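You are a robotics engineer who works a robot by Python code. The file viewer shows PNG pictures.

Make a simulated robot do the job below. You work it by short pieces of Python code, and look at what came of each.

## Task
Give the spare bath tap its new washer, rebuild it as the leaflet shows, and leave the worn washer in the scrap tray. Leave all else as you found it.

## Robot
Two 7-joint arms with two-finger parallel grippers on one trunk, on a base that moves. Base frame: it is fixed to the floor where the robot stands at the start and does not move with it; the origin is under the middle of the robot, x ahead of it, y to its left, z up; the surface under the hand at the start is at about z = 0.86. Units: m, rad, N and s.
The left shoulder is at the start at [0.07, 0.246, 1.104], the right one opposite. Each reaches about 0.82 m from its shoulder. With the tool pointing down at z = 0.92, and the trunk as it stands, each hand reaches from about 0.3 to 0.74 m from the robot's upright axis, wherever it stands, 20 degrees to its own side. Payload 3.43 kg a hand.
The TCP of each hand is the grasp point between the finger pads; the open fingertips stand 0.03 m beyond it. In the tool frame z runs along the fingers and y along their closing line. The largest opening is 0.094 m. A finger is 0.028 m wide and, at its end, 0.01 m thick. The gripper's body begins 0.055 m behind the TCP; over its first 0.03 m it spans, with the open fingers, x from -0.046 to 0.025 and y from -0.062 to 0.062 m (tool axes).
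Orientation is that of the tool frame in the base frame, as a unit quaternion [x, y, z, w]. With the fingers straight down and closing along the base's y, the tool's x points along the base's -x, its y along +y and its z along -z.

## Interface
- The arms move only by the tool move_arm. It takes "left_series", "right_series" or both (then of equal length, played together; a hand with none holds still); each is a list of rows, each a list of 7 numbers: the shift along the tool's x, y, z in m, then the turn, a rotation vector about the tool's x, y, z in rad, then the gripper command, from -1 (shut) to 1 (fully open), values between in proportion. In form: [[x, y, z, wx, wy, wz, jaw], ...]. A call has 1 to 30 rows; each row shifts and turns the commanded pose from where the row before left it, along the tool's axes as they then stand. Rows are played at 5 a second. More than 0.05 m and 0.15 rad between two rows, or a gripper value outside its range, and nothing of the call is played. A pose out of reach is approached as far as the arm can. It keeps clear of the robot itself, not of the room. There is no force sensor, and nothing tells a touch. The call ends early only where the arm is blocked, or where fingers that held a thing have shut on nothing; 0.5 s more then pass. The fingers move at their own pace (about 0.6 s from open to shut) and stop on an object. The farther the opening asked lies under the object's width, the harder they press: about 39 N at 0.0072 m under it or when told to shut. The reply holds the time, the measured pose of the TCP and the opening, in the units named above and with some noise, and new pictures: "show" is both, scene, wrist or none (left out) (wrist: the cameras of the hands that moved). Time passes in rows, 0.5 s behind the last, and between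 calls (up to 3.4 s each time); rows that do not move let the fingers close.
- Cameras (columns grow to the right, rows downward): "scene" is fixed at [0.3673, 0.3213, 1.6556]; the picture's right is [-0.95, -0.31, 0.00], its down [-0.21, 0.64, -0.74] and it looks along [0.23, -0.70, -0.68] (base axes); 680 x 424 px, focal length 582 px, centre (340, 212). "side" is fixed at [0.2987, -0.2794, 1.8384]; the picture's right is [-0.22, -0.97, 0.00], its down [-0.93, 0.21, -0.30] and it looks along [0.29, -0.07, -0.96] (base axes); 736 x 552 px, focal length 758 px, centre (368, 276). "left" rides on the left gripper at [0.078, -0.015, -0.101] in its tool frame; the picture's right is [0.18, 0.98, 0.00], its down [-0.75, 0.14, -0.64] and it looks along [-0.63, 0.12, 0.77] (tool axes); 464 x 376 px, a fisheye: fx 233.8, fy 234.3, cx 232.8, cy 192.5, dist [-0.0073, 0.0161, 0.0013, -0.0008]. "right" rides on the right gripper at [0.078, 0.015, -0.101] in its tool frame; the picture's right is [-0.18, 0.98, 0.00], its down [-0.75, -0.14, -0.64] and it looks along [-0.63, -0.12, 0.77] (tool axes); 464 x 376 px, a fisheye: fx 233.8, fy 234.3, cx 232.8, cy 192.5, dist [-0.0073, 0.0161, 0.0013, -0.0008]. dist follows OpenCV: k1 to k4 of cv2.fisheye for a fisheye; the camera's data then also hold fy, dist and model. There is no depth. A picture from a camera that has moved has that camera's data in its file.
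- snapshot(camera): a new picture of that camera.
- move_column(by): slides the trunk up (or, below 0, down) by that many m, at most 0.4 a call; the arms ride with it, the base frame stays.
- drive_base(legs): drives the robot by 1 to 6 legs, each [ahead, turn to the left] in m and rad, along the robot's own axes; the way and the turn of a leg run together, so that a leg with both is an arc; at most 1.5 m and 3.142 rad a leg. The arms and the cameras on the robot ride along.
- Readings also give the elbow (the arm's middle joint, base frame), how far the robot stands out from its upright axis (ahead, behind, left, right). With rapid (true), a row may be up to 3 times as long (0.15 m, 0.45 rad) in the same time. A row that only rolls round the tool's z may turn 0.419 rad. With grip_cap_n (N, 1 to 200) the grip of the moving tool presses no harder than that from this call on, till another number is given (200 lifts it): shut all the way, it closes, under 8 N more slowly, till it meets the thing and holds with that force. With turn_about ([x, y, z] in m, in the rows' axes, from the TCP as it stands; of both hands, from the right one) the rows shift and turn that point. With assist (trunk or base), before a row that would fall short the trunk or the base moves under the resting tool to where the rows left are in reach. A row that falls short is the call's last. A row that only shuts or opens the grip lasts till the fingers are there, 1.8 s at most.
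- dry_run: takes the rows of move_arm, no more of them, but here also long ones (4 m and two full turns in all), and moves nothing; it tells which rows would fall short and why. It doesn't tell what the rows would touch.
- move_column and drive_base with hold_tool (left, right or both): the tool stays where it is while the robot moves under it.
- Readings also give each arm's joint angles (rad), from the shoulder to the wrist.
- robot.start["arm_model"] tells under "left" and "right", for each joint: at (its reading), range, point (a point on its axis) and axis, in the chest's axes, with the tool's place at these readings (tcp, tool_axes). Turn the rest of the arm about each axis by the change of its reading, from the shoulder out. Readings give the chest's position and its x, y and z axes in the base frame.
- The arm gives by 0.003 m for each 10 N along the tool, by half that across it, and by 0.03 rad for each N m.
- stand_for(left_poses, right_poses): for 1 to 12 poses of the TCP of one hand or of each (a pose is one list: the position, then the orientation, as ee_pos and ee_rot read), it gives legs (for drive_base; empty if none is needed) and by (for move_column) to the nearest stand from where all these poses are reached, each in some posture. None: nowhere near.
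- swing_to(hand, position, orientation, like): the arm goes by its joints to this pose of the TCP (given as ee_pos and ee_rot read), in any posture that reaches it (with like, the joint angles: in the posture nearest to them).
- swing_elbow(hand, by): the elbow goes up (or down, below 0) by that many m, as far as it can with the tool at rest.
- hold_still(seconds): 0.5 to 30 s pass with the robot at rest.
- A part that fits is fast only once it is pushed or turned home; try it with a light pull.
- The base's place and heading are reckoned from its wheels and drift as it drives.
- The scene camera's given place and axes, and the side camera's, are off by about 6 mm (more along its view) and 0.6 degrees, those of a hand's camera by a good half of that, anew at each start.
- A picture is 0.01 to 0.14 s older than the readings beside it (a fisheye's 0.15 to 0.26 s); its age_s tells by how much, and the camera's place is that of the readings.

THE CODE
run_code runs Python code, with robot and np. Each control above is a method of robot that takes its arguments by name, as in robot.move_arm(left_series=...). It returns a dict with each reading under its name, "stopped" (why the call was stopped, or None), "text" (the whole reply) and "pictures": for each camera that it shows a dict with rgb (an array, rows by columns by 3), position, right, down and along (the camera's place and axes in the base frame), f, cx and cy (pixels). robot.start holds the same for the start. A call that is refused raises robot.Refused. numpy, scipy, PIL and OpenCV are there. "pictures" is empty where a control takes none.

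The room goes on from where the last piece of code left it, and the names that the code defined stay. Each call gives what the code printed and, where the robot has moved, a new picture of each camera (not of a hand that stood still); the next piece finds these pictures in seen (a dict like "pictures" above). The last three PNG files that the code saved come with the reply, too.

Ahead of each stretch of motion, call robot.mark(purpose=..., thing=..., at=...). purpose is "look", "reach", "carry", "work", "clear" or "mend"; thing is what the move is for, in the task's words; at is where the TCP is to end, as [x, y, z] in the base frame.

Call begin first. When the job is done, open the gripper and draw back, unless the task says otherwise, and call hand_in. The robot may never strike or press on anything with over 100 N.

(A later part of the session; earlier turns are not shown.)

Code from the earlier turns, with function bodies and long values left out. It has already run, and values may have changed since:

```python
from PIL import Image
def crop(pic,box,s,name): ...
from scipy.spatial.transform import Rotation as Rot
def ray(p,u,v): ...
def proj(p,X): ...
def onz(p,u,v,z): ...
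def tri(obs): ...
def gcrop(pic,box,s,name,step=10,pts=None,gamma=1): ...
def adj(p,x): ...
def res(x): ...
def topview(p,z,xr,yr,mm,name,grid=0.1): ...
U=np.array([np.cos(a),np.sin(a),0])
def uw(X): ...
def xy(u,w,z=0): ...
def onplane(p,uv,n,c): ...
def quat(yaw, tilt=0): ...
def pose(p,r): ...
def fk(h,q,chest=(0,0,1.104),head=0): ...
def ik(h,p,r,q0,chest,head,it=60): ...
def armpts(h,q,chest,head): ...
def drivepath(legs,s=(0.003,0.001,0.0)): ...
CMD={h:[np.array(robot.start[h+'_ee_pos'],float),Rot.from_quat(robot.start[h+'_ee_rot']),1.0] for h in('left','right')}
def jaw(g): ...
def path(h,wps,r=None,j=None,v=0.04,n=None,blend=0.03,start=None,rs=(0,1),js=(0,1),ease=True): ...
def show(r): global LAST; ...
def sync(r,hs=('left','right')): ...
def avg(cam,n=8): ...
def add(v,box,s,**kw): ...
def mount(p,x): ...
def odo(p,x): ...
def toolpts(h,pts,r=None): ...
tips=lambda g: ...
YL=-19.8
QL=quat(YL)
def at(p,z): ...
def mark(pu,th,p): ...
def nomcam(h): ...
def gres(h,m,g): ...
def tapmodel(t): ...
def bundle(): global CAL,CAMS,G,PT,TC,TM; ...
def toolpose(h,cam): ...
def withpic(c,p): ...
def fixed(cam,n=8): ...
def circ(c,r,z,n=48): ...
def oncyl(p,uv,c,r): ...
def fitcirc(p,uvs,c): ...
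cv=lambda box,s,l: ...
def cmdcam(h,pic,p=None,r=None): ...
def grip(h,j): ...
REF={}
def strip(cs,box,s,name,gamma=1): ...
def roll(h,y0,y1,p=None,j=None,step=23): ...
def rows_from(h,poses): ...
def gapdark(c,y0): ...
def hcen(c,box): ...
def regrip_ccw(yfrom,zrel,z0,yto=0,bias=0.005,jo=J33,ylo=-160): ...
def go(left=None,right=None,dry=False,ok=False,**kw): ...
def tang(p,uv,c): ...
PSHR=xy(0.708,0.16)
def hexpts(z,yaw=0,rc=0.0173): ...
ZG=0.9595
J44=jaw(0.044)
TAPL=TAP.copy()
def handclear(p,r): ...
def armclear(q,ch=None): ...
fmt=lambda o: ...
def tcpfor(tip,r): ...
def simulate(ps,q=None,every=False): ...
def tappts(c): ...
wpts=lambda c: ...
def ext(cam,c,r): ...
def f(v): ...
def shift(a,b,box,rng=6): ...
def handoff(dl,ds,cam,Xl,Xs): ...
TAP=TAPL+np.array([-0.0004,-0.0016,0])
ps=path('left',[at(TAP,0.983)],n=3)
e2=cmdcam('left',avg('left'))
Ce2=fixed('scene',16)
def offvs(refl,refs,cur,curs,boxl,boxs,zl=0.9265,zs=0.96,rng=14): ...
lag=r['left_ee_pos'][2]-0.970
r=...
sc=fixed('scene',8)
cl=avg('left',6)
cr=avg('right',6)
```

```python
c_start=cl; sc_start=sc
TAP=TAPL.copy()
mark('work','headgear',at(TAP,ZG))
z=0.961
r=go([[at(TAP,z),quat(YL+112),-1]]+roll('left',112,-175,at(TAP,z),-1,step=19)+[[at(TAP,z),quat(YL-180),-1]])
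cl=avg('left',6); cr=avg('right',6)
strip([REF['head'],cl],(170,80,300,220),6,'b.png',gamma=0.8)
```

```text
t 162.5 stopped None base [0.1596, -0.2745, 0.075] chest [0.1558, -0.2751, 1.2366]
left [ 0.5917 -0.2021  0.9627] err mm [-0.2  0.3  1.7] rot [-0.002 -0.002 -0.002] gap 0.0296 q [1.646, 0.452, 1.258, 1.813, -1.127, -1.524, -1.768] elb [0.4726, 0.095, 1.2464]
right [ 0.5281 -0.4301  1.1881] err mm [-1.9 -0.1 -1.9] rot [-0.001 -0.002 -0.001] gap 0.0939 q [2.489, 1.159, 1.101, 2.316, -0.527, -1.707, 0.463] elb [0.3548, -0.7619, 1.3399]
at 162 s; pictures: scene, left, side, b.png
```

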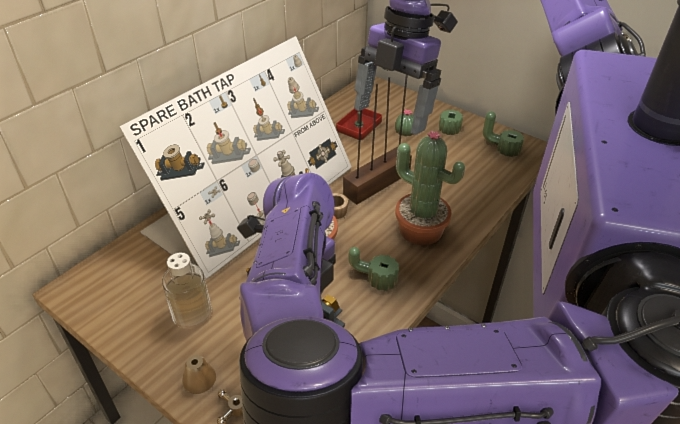

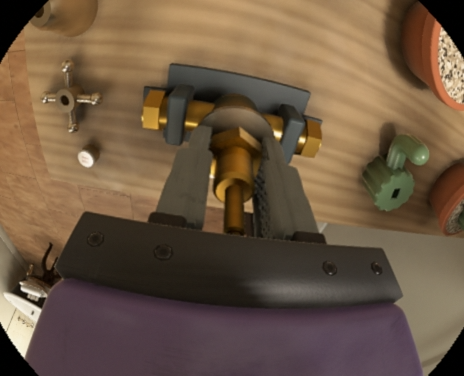

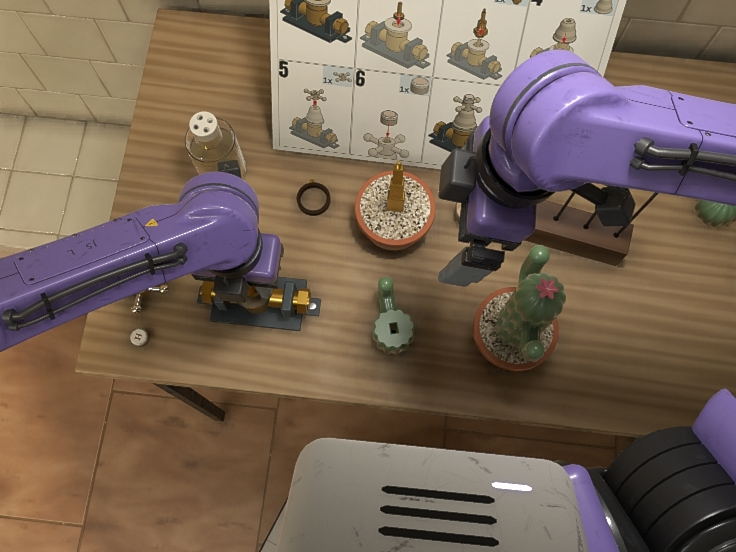

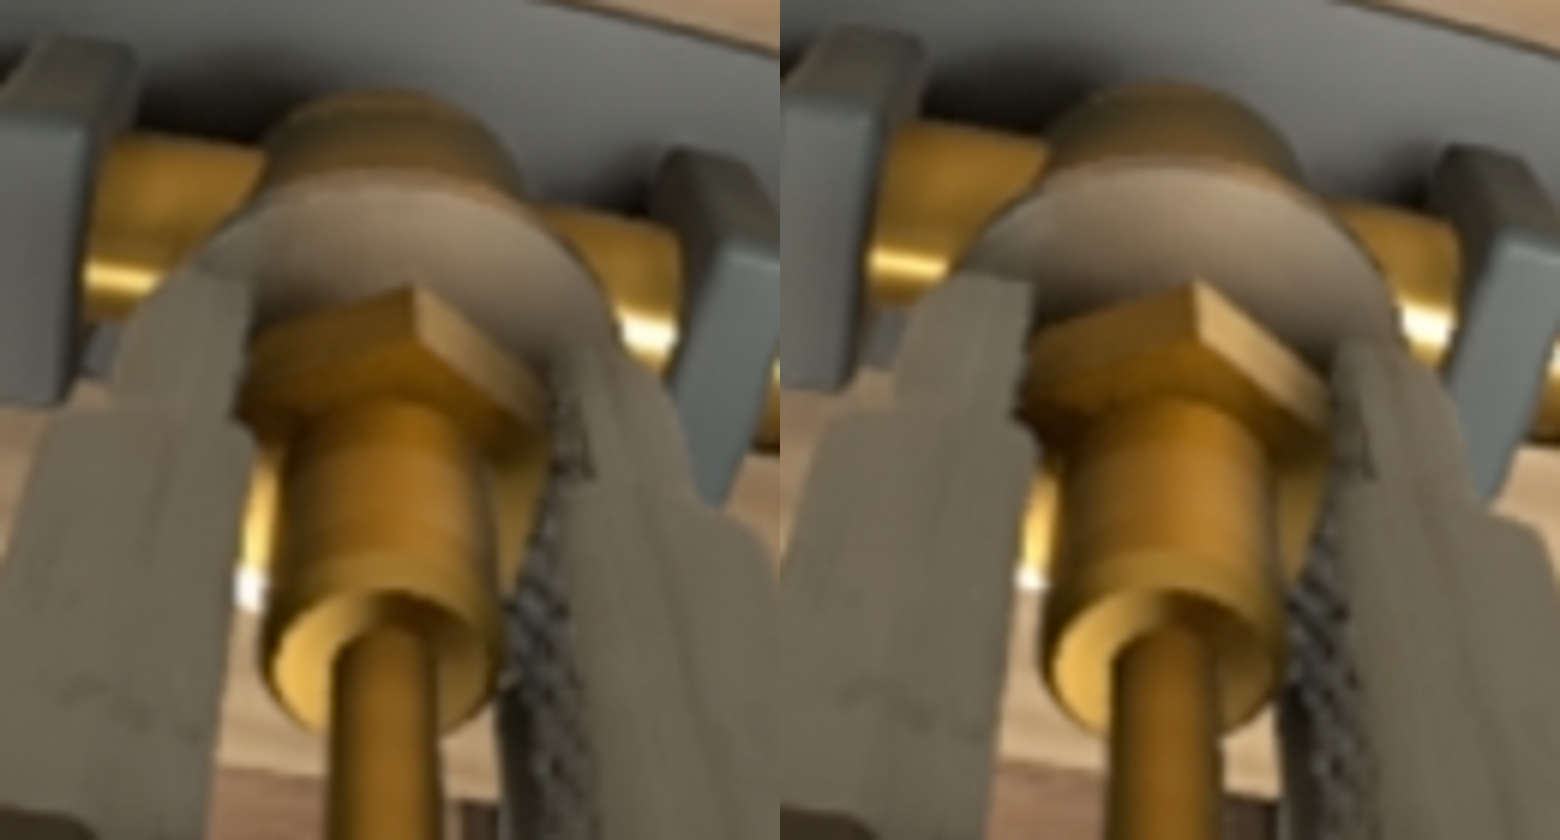

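```python
h1=cl
def regrip_cw(yfrom,zrel,z0,yhi=120,yto=-180,bias=-0.002,jo=J44,step=19):
    go([[at(TAP,zrel),quat(YL+yfrom),jo],[at(TAP,z0),quat(YL+yfrom),jo]][(0 if abs(zrel-z0)>1e-4 else 1):]+
       [[at(TAP,z0),quat(YL+yfrom),jo]]+
       [[at(TAP,z0),quat(YL+yfrom+8),jo]]+roll('left',yfrom+8,yhi-6,at(TAP,z0),jo)+roll('left',yhi-6,yhi,at(TAP,z0),jo))
    return go([[at(TAP,z0),quat(YL+yhi),-1],[at(TAP,z0+bias),quat(YL+yhi-8),-1]]+roll('left',yhi-8,yto+5,at(TAP,z0+bias),-1,step=step)+[[at(TAP,z0+bias),quat(YL+yto),-1]],ok=True)
def regrip_cw(yfrom,z0,yhi=120,yto=-180,bias=-0.002,jo=J44,step=19):
    p=CMD['left'][0].copy()
    go([[p,quat(YL+yfrom),jo],[at(TAP,z0),quat(YL+yfrom+8),jo]]+roll('left',yfrom+8,yhi-6,at(TAP,z0),jo)+roll('left',yhi-6,yhi,at(TAP,z0),jo))
    return go([[at(TAP,z0),quat(YL+yhi),-1],[at(TAP,z0+bias),quat(YL+yhi-8),-1]]+roll('left',yhi-8,yto+5,at(TAP,z0+bias),-1,step=step)+[[at(TAP,z0+bias),quat(YL+yto),-1]],ok=True)
mark('work','headgear',at(TAP,ZG))
r=regrip_cw(-180,0.9627)
cl=avg('left',6); h2=cl
strip([REF['head'],h1,h2],(180,90,290,200),5,'b.png',gamma=0.8)
```

```text
t 166.4 stopped None base [0.1596, -0.2745, 0.075] chest [0.156, -0.2747, 1.2367]
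left [ 0.5928 -0.2019  0.9638] err mm [0.9 0.5 1.1] rot [-0.     0.003  0.009] gap 0.0442 q [2.342, -0.162, 0.489, 1.806, -0.251, -0.695, 2.681] elb [0.4311, -0.068, 1.4166]
right [ 0.5283 -0.4296  1.1879] err mm [-1.7  0.4 -2.1] rot [-0.001 -0.002 -0.001] gap 0.0939 q [2.489, 1.159, 1.101, 2.316, -0.527, -1.707, 0.463] elb [0.3601, -0.7603, 1.3417]
t 170.8 stopped None base [0.1596, -0.2745, 0.075] chest [0.1545, -0.2753, 1.2344]
left [ 0.5918 -0.203   0.9618] err mm [-0.1 -0.6  1.1] rot [-0.004  0.003 -0.002] gap 0.0293 q [1.66, 0.449, 1.244, 1.81, -1.117, -1.506, -1.78] elb [0.4725, 0.0935, 1.2483]
right [ 0.5277 -0.4304  1.1881] err mm [-2.3 -0.4 -1.9] rot [-0.001 -0.002 -0.001] gap 0.0939 q [2.498, 1.155, 1.096, 2.313, -0.522, -1.707, 0.461] elb [0.3562, -0.7645, 1.34]
at 171 s; pictures: scene, side, b.png
```

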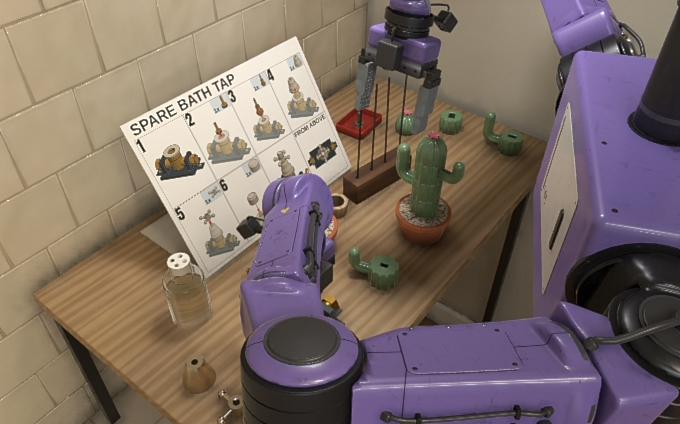

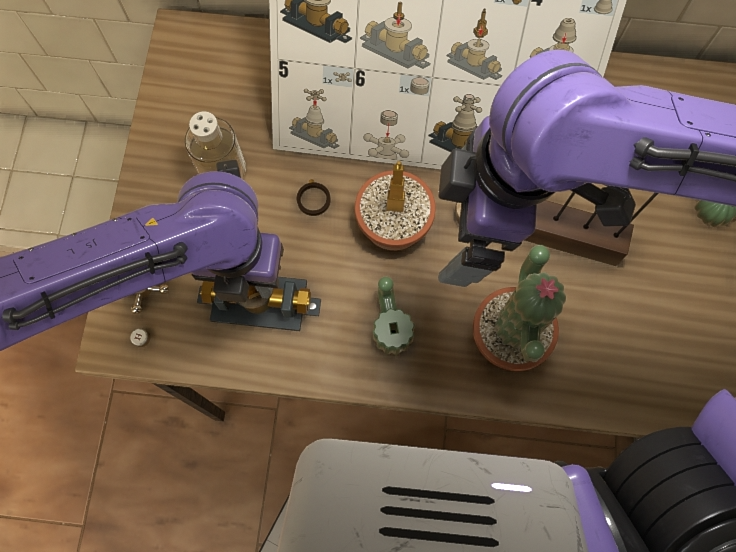

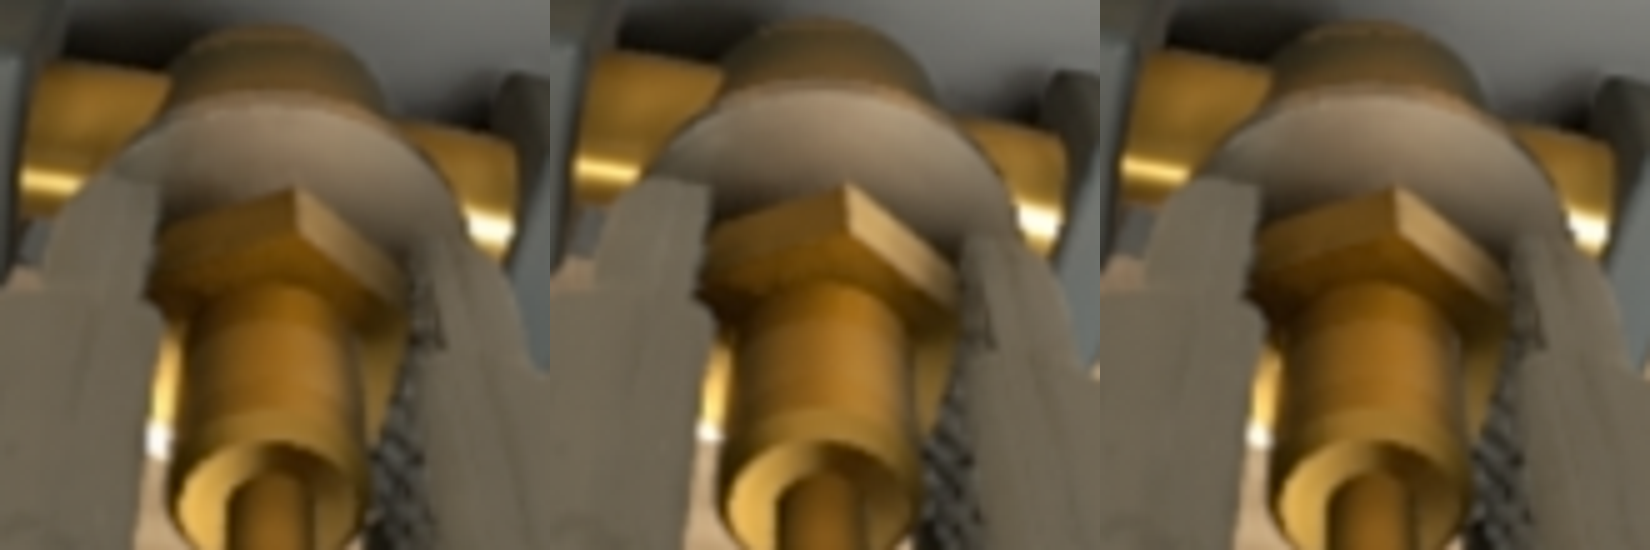

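```python
r=regrip_cw(-180,0.9615)
cl=avg('left',6); h3=cl
strip([REF['head'],h2,h3],(180,90,290,200),5,'b.png',gamma=0.8)
```

```text
t 174.7 stopped None base [0.1596, -0.2745, 0.075] chest [0.1567, -0.2744, 1.235]
left [ 0.5921 -0.2026  0.9617] err mm [ 0.2 -0.2  0.2] rot [-0.     0.003  0.007] gap 0.0445 q [2.34, -0.162, 0.489, 1.808, -0.257, -0.689, 2.683] elb [0.4285, -0.0682, 1.4151]
right [ 0.5283 -0.4297  1.188 ] err mm [-1.7  0.3 -2. ] rot [-0.001 -0.002 -0.001] gap 0.0939 q [2.496, 1.157, 1.096, 2.314, -0.525, -1.707, 0.461] elb [0.3562, -0.7645, 1.34]
t 179.2 stopped None base [0.1596, -0.2745, 0.075] chest [0.1551, -0.2754, 1.2377]
left [ 0.5921 -0.2024  0.9597] err mm [0.2 0.  0.2] rot [-0.002  0.002 -0.   ] gap 0.0295 q [1.641, 0.449, 1.253, 1.808, -1.134, -1.515, -1.772] elb [0.4707, 0.0936, 1.2477]
right [ 0.5282 -0.4298  1.188 ] err mm [-1.8  0.2 -2. ] rot [-0.001 -0.002 -0.001] gap 0.0939 q [2.492, 1.159, 1.094, 2.318, -0.532, -1.702, 0.459] elb [0.3603, -0.7649, 1.3428]
at 179 s; pictures: scene, side, b.png
```

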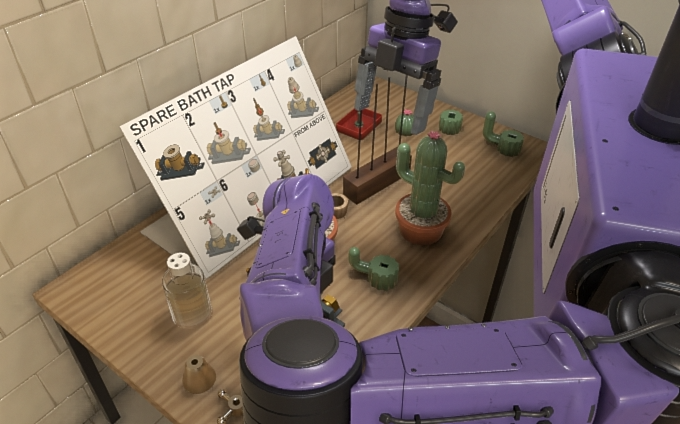

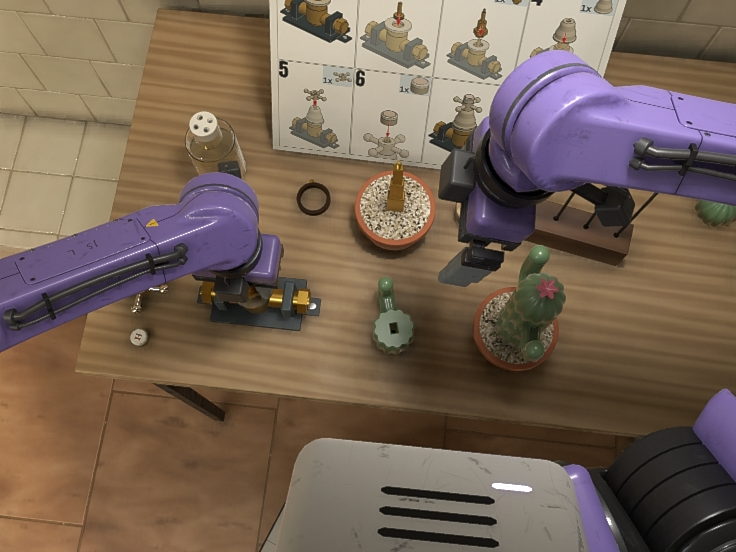

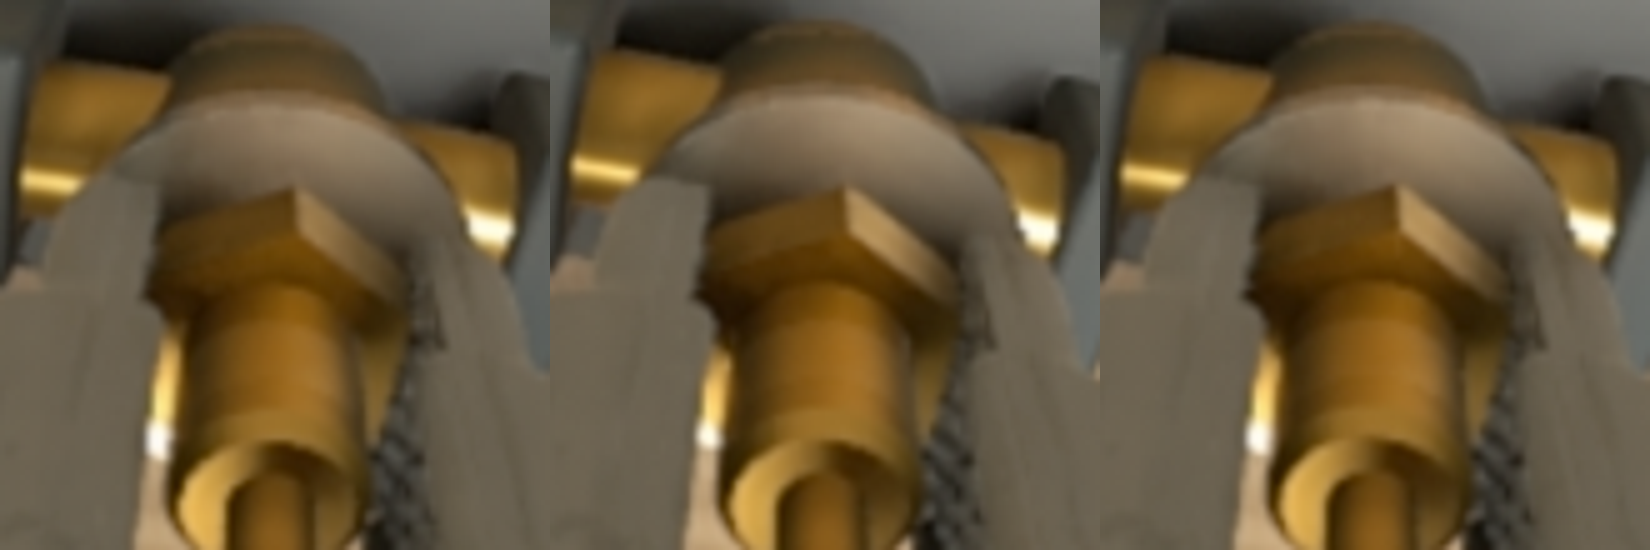

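```python
for c in (h1,h2,h3):
    a,ca=shift(REF['head'],c,(218,124,258,150),3)
    b,cb=shift(REF['head'],c,(215,102,262,118),3)
    a2,ca2=shift(REF['head'],c,(213,172,254,200),3)
    print(a.round(2),round(ca,2),a2.round(2),round(ca2,2),b.round(2),round(cb,2),(a-b).round(2))
cc=cmdcam('left',h3)
P=np.array([at(TAP,0.9265)+0.025*U,at(TAP,0.9255)+0.025*U])
print(np.diff(proj(cc,P),axis=0))
```

```text
[ 0.15 -0.48] 0.87 [-0.01 -0.18] 0.97 [-0.08 -2.17] 0.95 [0.22 1.7 ]
[-0.03 -0.45] 0.87 [ 0.2 -0.3] 0.97 [-0.07 -1.27] 0.95 [0.05 0.82]
[ 0.29 -0.52] 0.94 [ 0.22 -0.68] 0.97 [ 0.03 -0.74] 0.97 [0.26 0.21]
[[-0.0561 -0.5867]]
at 179 s; pictures: none, as the robot has not moved
```

```python
z0=0.9603
p=CMD['left'][0].copy()
go([[p,quat(YL-180),J44],[at(TAP,z0),quat(YL-172),J44]]+roll('left',-172,114,at(TAP,z0),J44)+roll('left',114,120,at(TAP,z0),J44))
zt=z0-0.001
def yawerr(r): return (CMD['left'][1].inv()*Rot.from_quat(r['left_ee_rot'])).as_rotvec()[2]
y=80
r=go([[at(TAP,z0),quat(YL+120),-1],[at(TAP,zt),quat(YL+112),-1]]+roll('left',112,y,at(TAP,zt),-1,step=16),ok=True)
while y>-100 and not r['stopped'] and abs(yawerr(r))<0.014 and r['left_finger_gap']<0.0303:
    r=go(roll('left',y,y-20,at(TAP,zt),-1,step=10),ok=True); y-=20
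    print('yaw',y)
cl=avg('left',6); h4=cl; sc=fixed('scene',8)
strip([REF['head'],h3,h4],(180,90,290,200),5,'b.png',gamma=0.8)
gcrop(sc,(255,240,355,360),8,'a.png',gamma=0.8)
```

```text
t 183.1 stopped None base [0.1596, -0.2745, 0.075] chest [0.1565, -0.2761, 1.2365]
left [ 0.5938 -0.2019  0.9606] err mm [1.9 0.5 0.3] rot [-0.002  0.001  0.009] gap 0.0444 q [2.327, -0.148, 0.496, 1.806, -0.291, -0.691, 2.709] elb [0.4375, -0.0601, 1.4122]
right [ 0.5282 -0.4297  1.188 ] err mm [-1.8  0.3 -2. ] rot [-0.001 -0.002 -0.001] gap 0.0939 q [2.496, 1.157, 1.096, 2.314, -0.525, -1.705, 0.461] elb [0.3556, -0.7636, 1.3409]
t 184.7 stopped None base [0.1596, -0.2745, 0.075] chest [0.1551, -0.2772, 1.2344]
left [ 0.5938 -0.2017  0.9599] err mm [1.9 0.7 0.6] rot [ 0.003 -0.001  0.001] gap 0.0295 q [2.244, -0.017, 0.595, 1.806, -0.552, -0.789, 2.229] elb [0.4478, -0.0295, 1.3996]
right [ 0.5277 -0.4297  1.1883] err mm [-2.3  0.3 -1.7] rot [-0.001 -0.002 -0.001] gap 0.0939 q [2.496, 1.157, 1.096, 2.314, -0.525, -1.707, 0.461] elb [0.3556, -0.7636, 1.3409]
t 185.5 stopped None base [0.1596, -0.2745, 0.075] chest [0.1554, -0.2772, 1.2344]
left [ 0.5939 -0.2017  0.9598] err mm [2.  0.7 0.5] rot [ 0.001 -0.004 -0.001] gap 0.0295 q [2.201, 0.047, 0.648, 1.808, -0.66, -0.845, 1.965] elb [0.4536, -0.0073, 1.3885]
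right [ 0.5279 -0.4298  1.1882] err mm [-2.1  0.2 -1.8] rot [-0.001 -0.002 -0.001] gap 0.0939 q [2.496, 1.157, 1.096, 2.314, -0.524, -1.707, 0.461] elb [0.3556, -0.7636, 1.3409]
yaw 60
t 186.4 stopped None base [0.1596, -0.2745, 0.075] chest [0.1549, -0.2765, 1.2369]
left [ 0.594  -0.2018  0.9598] err mm [2.1 0.6 0.5] rot [ 0.    -0.002  0.001] gap 0.0295 q [2.149, 0.112, 0.707, 1.81, -0.752, -0.911, 1.703] elb [0.4586, 0.005, 1.3765]
right [ 0.5283 -0.4296  1.188 ] err mm [-1.7  0.4 -2. ] rot [-0.001 -0.002 -0.001] gap 0.0939 q [2.496, 1.157, 1.096, 2.314, -0.527, -1.705, 0.461] elb [0.3556, -0.7636, 1.3409]
yaw 40
t 187.2 stopped None base [0.1596, -0.2745, 0.075] chest [0.1551, -0.2764, 1.2364]
left [ 0.594  -0.2019  0.9598] err mm [2.1 0.5 0.5] rot [-0.002  0.002  0.001] gap 0.0295 q [2.098, 0.169, 0.764, 1.808, -0.824, -0.983, 1.421] elb [0.4636, 0.0231, 1.3628]
right [ 0.5283 -0.4296  1.1881] err mm [-1.7  0.4 -1.9] rot [-0.001 -0.002 -0.001] gap 0.0939 q [2.496, 1.157, 1.096, 2.314, -0.524, -1.707, 0.461] elb [0.3556, -0.7636, 1.3409]
yaw 20
t 188.1 stopped None base [0.1596, -0.2745, 0.075] chest [0.1549, -0.2768, 1.2365]
left [ 0.594  -0.202   0.9598] err mm [2.1 0.4 0.5] rot [0.    0.    0.008] gap 0.0295 q [2.058, 0.208, 0.808, 1.808, -0.871, -1.033, 1.119] elb [0.4689, 0.0344, 1.3541]
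right [ 0.5282 -0.4301  1.1881] err mm [-1.8 -0.1 -1.9] rot [-0.001 -0.002 -0.001] gap 0.0939 q [2.496, 1.157, 1.096, 2.314, -0.525, -1.707, 0.461] elb [0.3556, -0.7636, 1.3409]
yaw 0
t 188.9 stopped None base [0.1596, -0.2745, 0.075] chest [0.1558, -0.2758, 1.2361]
left [ 0.5939 -0.2021  0.9598] err mm [2.  0.3 0.5] rot [0.    0.    0.001] gap 0.0295 q [2.005, 0.255, 0.866, 1.81, -0.925, -1.101, 0.815] elb [0.4682, 0.044, 1.3384]
right [ 0.5285 -0.4305  1.1879] err mm [-1.5 -0.5 -2.1] rot [-0.001 -0.002 -0.001] gap 0.0939 q [2.496, 1.157, 1.096, 2.314, -0.524, -1.707, 0.461] elb [0.3556, -0.7636, 1.3409]
yaw -20
t 189.7 stopped None base [0.1596, -0.2745, 0.075] chest [0.1558, -0.2757, 1.2362]
left [ 0.5938 -0.2022  0.9598] err mm [1.9 0.2 0.5] rot [0.    0.    0.005] gap 0.0295 q [1.958, 0.291, 0.918, 1.81, -0.965, -1.161, 0.511] elb [0.4717, 0.0566, 1.3245]
right [ 0.5285 -0.4303  1.1879] err mm [-1.5 -0.3 -2.1] rot [-0.001 -0.002 -0.001] gap 0.0939 q [2.496, 1.157, 1.096, 2.314, -0.525, -1.707, 0.461] elb [0.3556, -0.7636, 1.3409]
yaw -40
t 190.6 stopped None base [0.1596, -0.2745, 0.076] chest [0.1562, -0.2753, 1.2359]
left [ 0.5937 -0.2022  0.9598] err mm [1.8 0.2 0.5] rot [ 0.    -0.003  0.016] gap 0.0295 q [1.908, 0.323, 0.97, 1.808, -1.0, -1.222, 0.204] elb [0.4724, 0.0674, 1.3145]
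right [ 0.5284 -0.4297  1.1879] err mm [-1.6  0.3 -2.1] rot [-0.001 -0.002 -0.001] gap 0.0939 q [2.496, 1.157, 1.096, 2.314, -0.525, -1.705, 0.461] elb [0.3556, -0.7636, 1.3409]
yaw -60
at 191 s; pictures: scene, left, side, b.png, a.png
```

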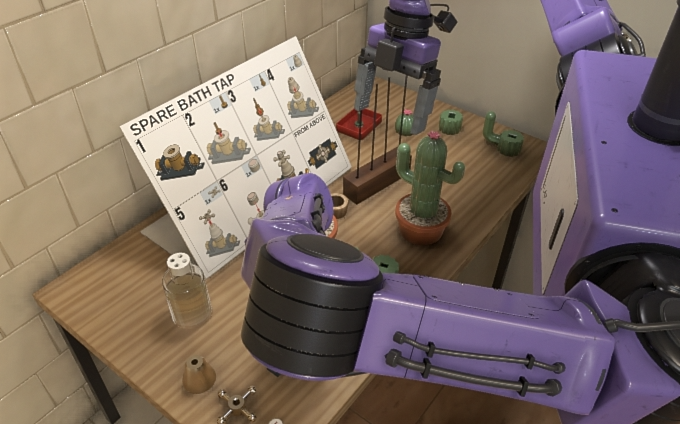

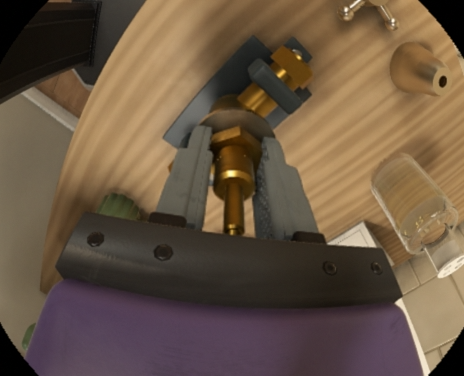

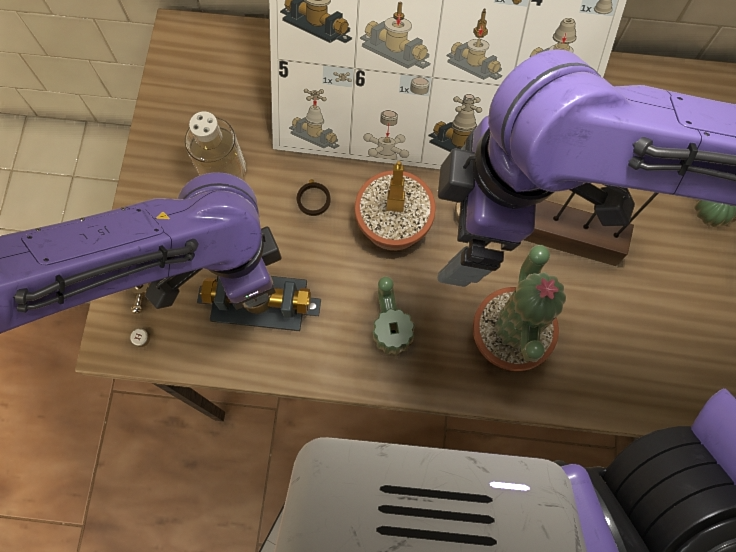

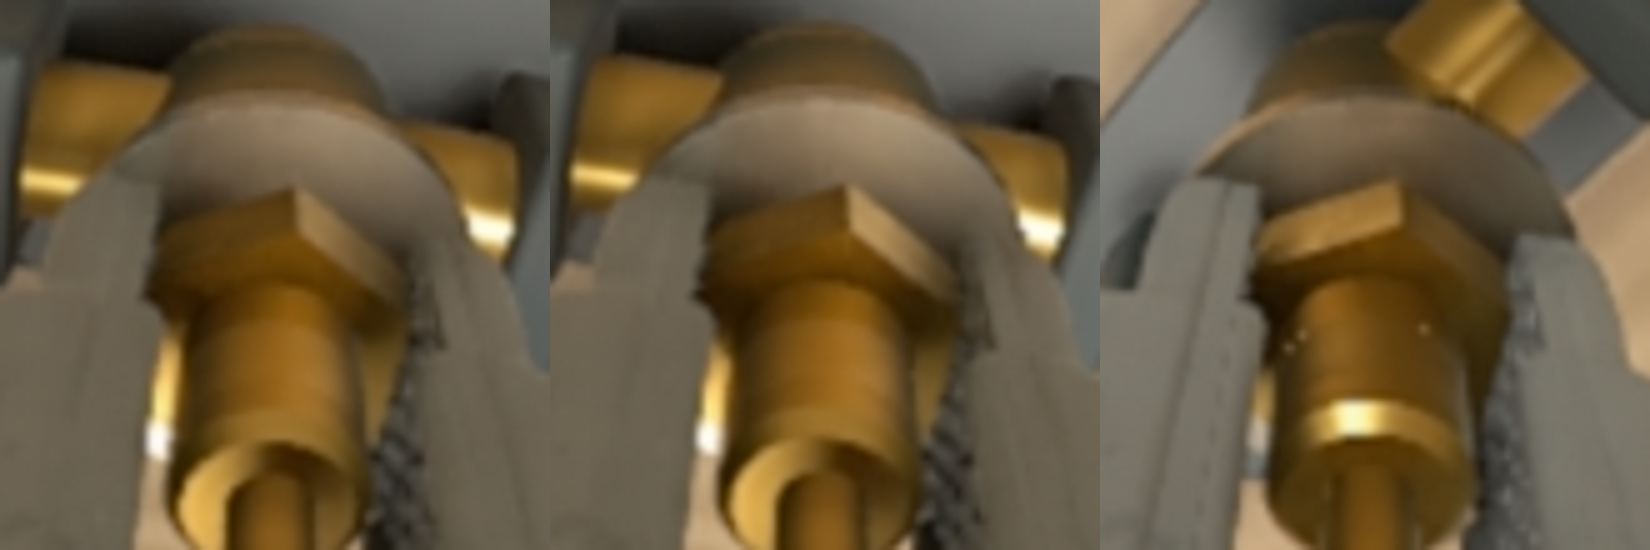

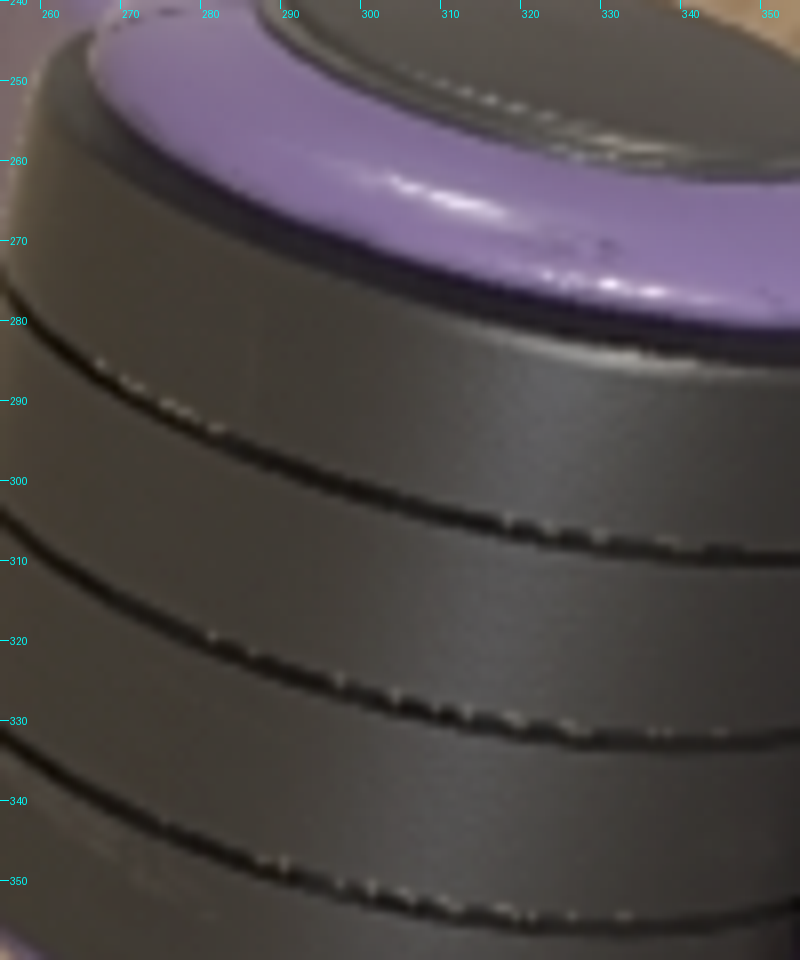

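```python
print(yawerr(r))
ss=[robot.snapshot(camera='left') for i in range(3)]
print([ {k:v for k,v in s.items() if k not in ('pictures','text')} for s in ss][:1])
cr=avg('right',12)
gcrop(cr,(230,120,290,190),12,'a.png',gamma=0.8)
gcrop(h4,(180,90,290,200),9,'b.png',gamma=0.7)
```

```text
-0.016105022373178613
[{'stopped': None, 'taken': ''}]
at 191 s; pictures: a.png, b.png
```

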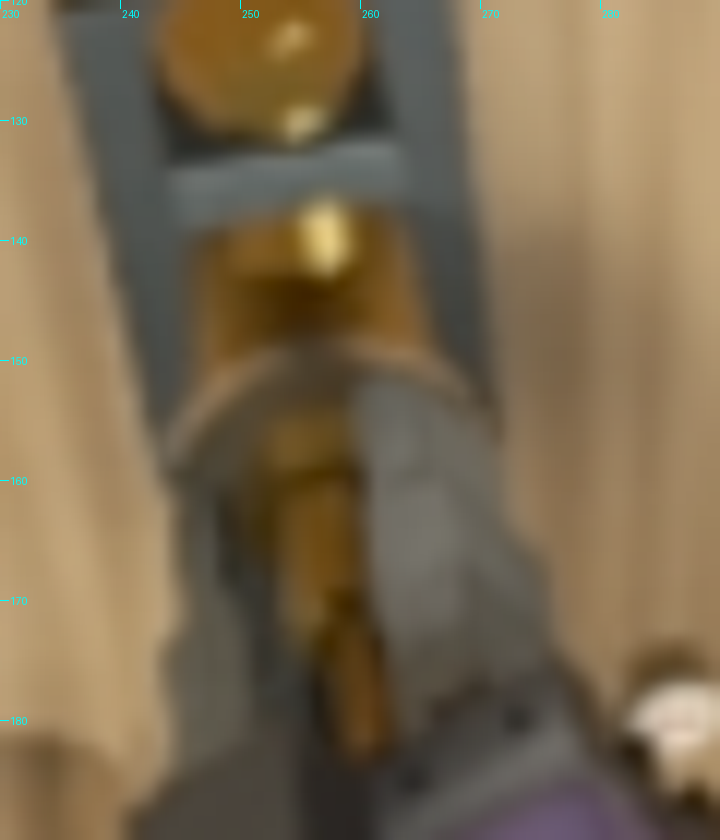

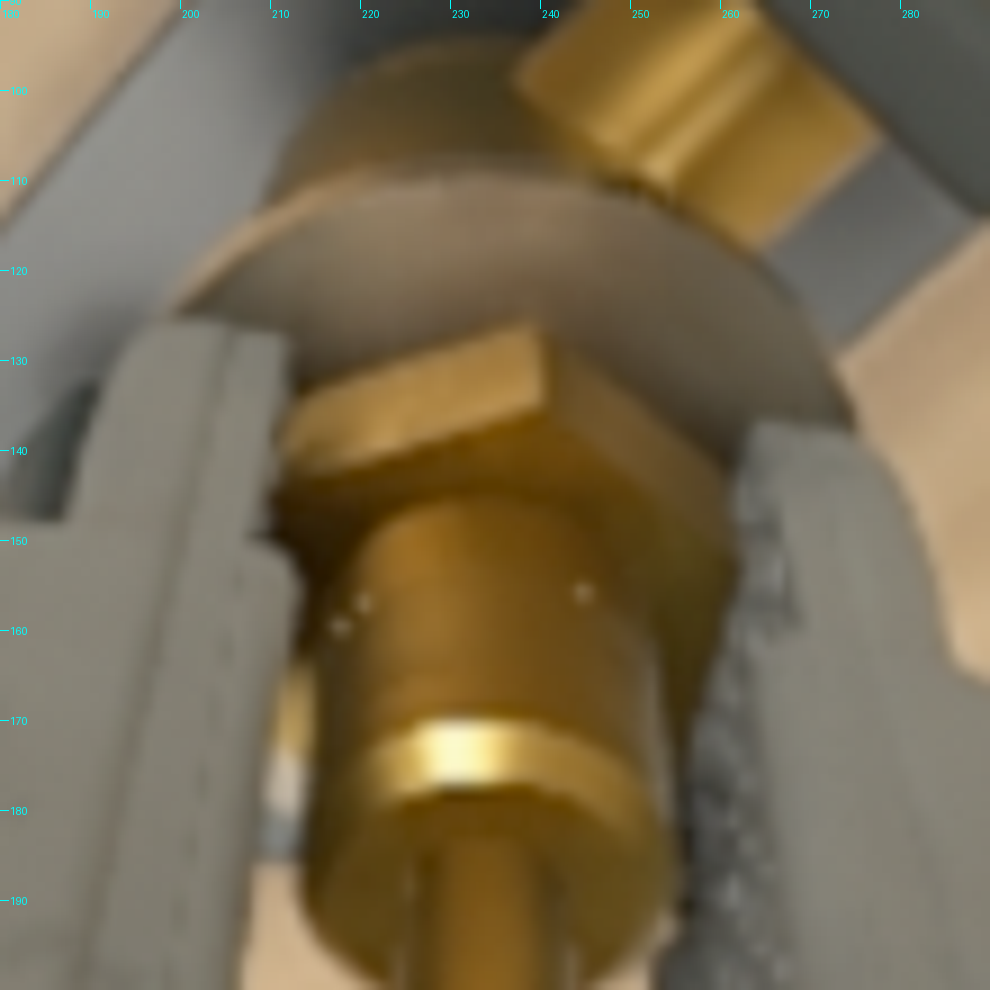

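```python
r=go(roll('left',-60,-67,at(TAP,zt),-1,step=3.6),ok=True)
h5=avg('left',6)
strip([h4,h5],(180,90,290,200),8,'b.png',gamma=0.7)
```

```text
t 191.3 stopped None base [0.1596, -0.2745, 0.075] chest [0.1543, -0.2753, 1.2346]
left [ 0.5936 -0.2013  0.9598] err mm [1.7 1.1 0.5] rot [-0.001  0.001  0.036] gap 0.0302 q [1.894, 0.335, 0.99, 1.806, -1.005, -1.243, 0.112] elb [0.4735, 0.068, 1.309]
right [ 0.5261 -0.4299  1.1884] err mm [-3.9  0.1 -1.6] rot [-0.001 -0.002 -0.001] gap 0.0939 q [2.498, 1.157, 1.096, 2.313, -0.522, -1.707, 0.461] elb [0.3556, -0.7636, 1.3409]
at 191 s; pictures: scene, left, side, b.png
```

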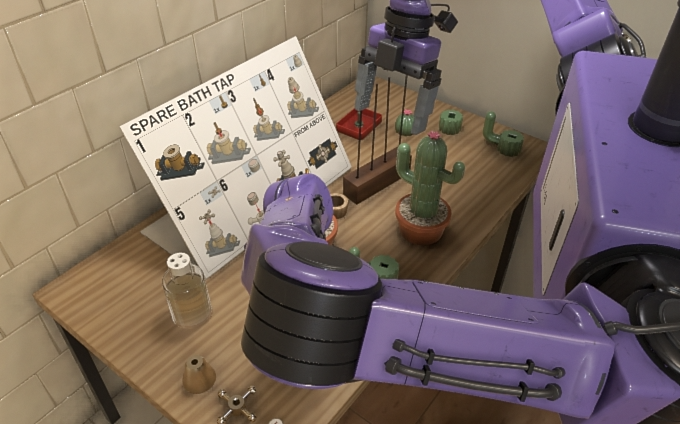

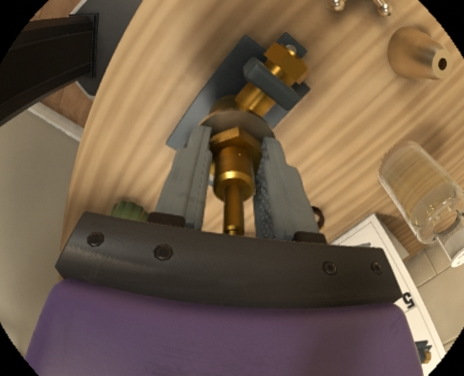

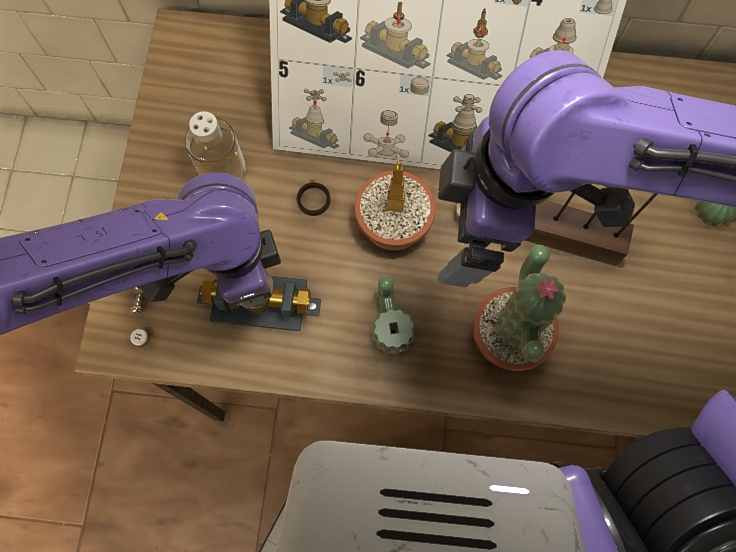

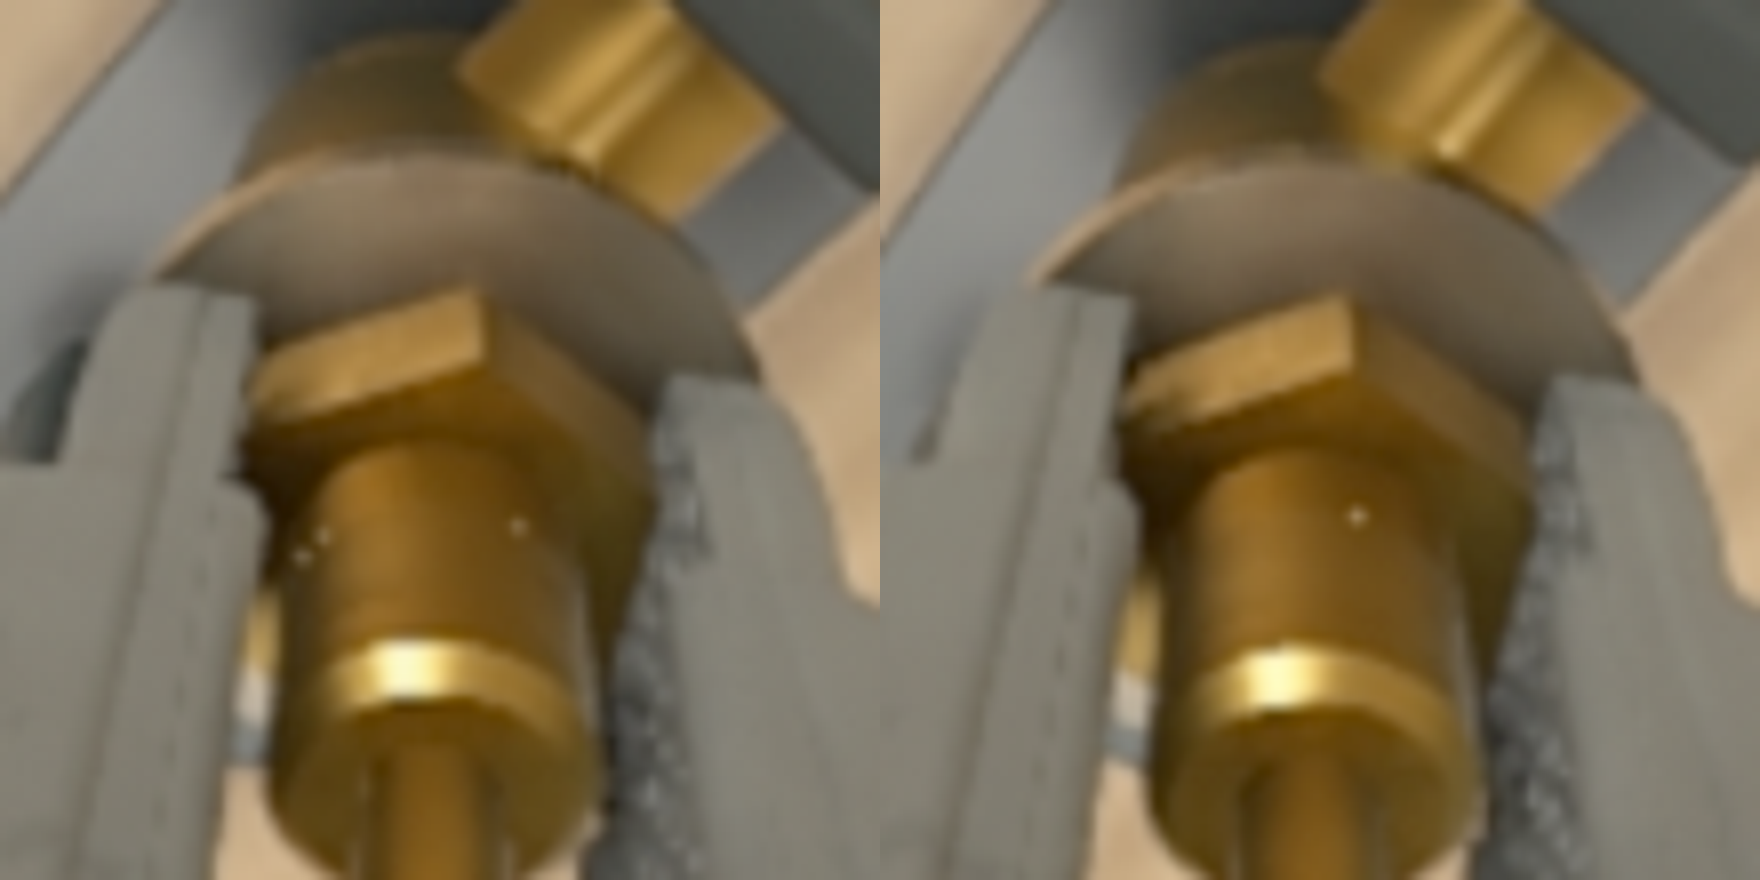

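```python
mark('work','headgear',at(TAP,0.964))
r=go([[at(TAP,0.9615),quat(YL-64),-1],[at(TAP,0.964),quat(YL-63.5),-1]])
zz=r['left_ee_pos'][2]
if zz<0.9618:
    J46=jaw(0.046)
    mark('clear','headgear',at(TAP,1.045))
    a=[[at(TAP,0.962),quat(YL-63.5),J46]]
    a+=path('left',[at(TAP,1.045)],r=quat(YL-45),start=a[-1],v=0.03,rs=(0.15,1))
    go(a)
    mark('reach','shroud',at(PSHR,0.92))
    r=go(path('left',[at(PSHR,1.03),at(PSHR,0.92)],r=QL,v=0.035,blend=0.05,rs=(0,0.7))+[[at(PSHR,0.92),QL,J46]])
    cl=avg('left',6)
    strip([REF['shroud_tab'],cl],(160,80,310,220),6,'b.png',gamma=0.8)
    sc=fixed('scene',8); gcrop(sc,(255,240,355,360),8,'a.png',gamma=0.8)
```

```text
t 192.0 stopped None base [0.1596, -0.2745, 0.075] chest [0.1562, -0.2755, 1.2361]
left [ 0.5937 -0.2013  0.96  ] err mm [ 1.8  1.1 -4. ] rot [-0.002  0.007  0.006] gap 0.0297 q [1.902, 0.333, 0.981, 1.812, -0.998, -1.236, 0.14] elb [0.4718, 0.0671, 1.3082]
right [ 0.5279 -0.4299  1.1878] err mm [-2.1  0.1 -2.2] rot [-0.001 -0.002 -0.001] gap 0.0939 q [2.498, 1.155, 1.096, 2.313, -0.522, -1.709, 0.461] elb [0.3556, -0.7636, 1.3409]
t 193.6 stopped None base [0.1596, -0.2745, 0.075] chest [0.1565, -0.2755, 1.2356]
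left [ 0.5926 -0.202   1.0443] err mm [ 0.7  0.4 -0.7] rot [-0.003  0.002  0.004] gap 0.0456 q [2.101, 0.363, 1.019, 1.848, -0.763, -1.346, 0.424] elb [0.4513, 0.0749, 1.3674]
right [ 0.5276 -0.4297  1.1879] err mm [-2.4  0.3 -2.1] rot [-0.001 -0.002 -0.001] gap 0.0939 q [2.496, 1.157, 1.096, 2.314, -0.524, -1.707, 0.461] elb [0.3556, -0.7636, 1.3409]
t 195.9 stopped None base [0.1596, -0.2745, 0.075] chest [0.1556, -0.2752, 1.2361]
left [ 0.7209 -0.0806  0.9206] err mm [-0.3  1.1  0.6] rot [ 0.     0.002 -0.004] gap 0.0456 q [1.806, 0.337, 0.794, 1.297, -0.777, -1.171, 0.623] elb [0.4752, 0.0722, 1.2821]
right [ 0.5277 -0.4296  1.1879] err mm [-2.3  0.4 -2.1] rot [-0.001 -0.002 -0.001] gap 0.0939 q [2.496, 1.157, 1.096, 2.314, -0.527, -1.705, 0.461] elb [0.3556, -0.7636, 1.3409]
at 196 s; pictures: scene, left, side, b.png, a.png
```

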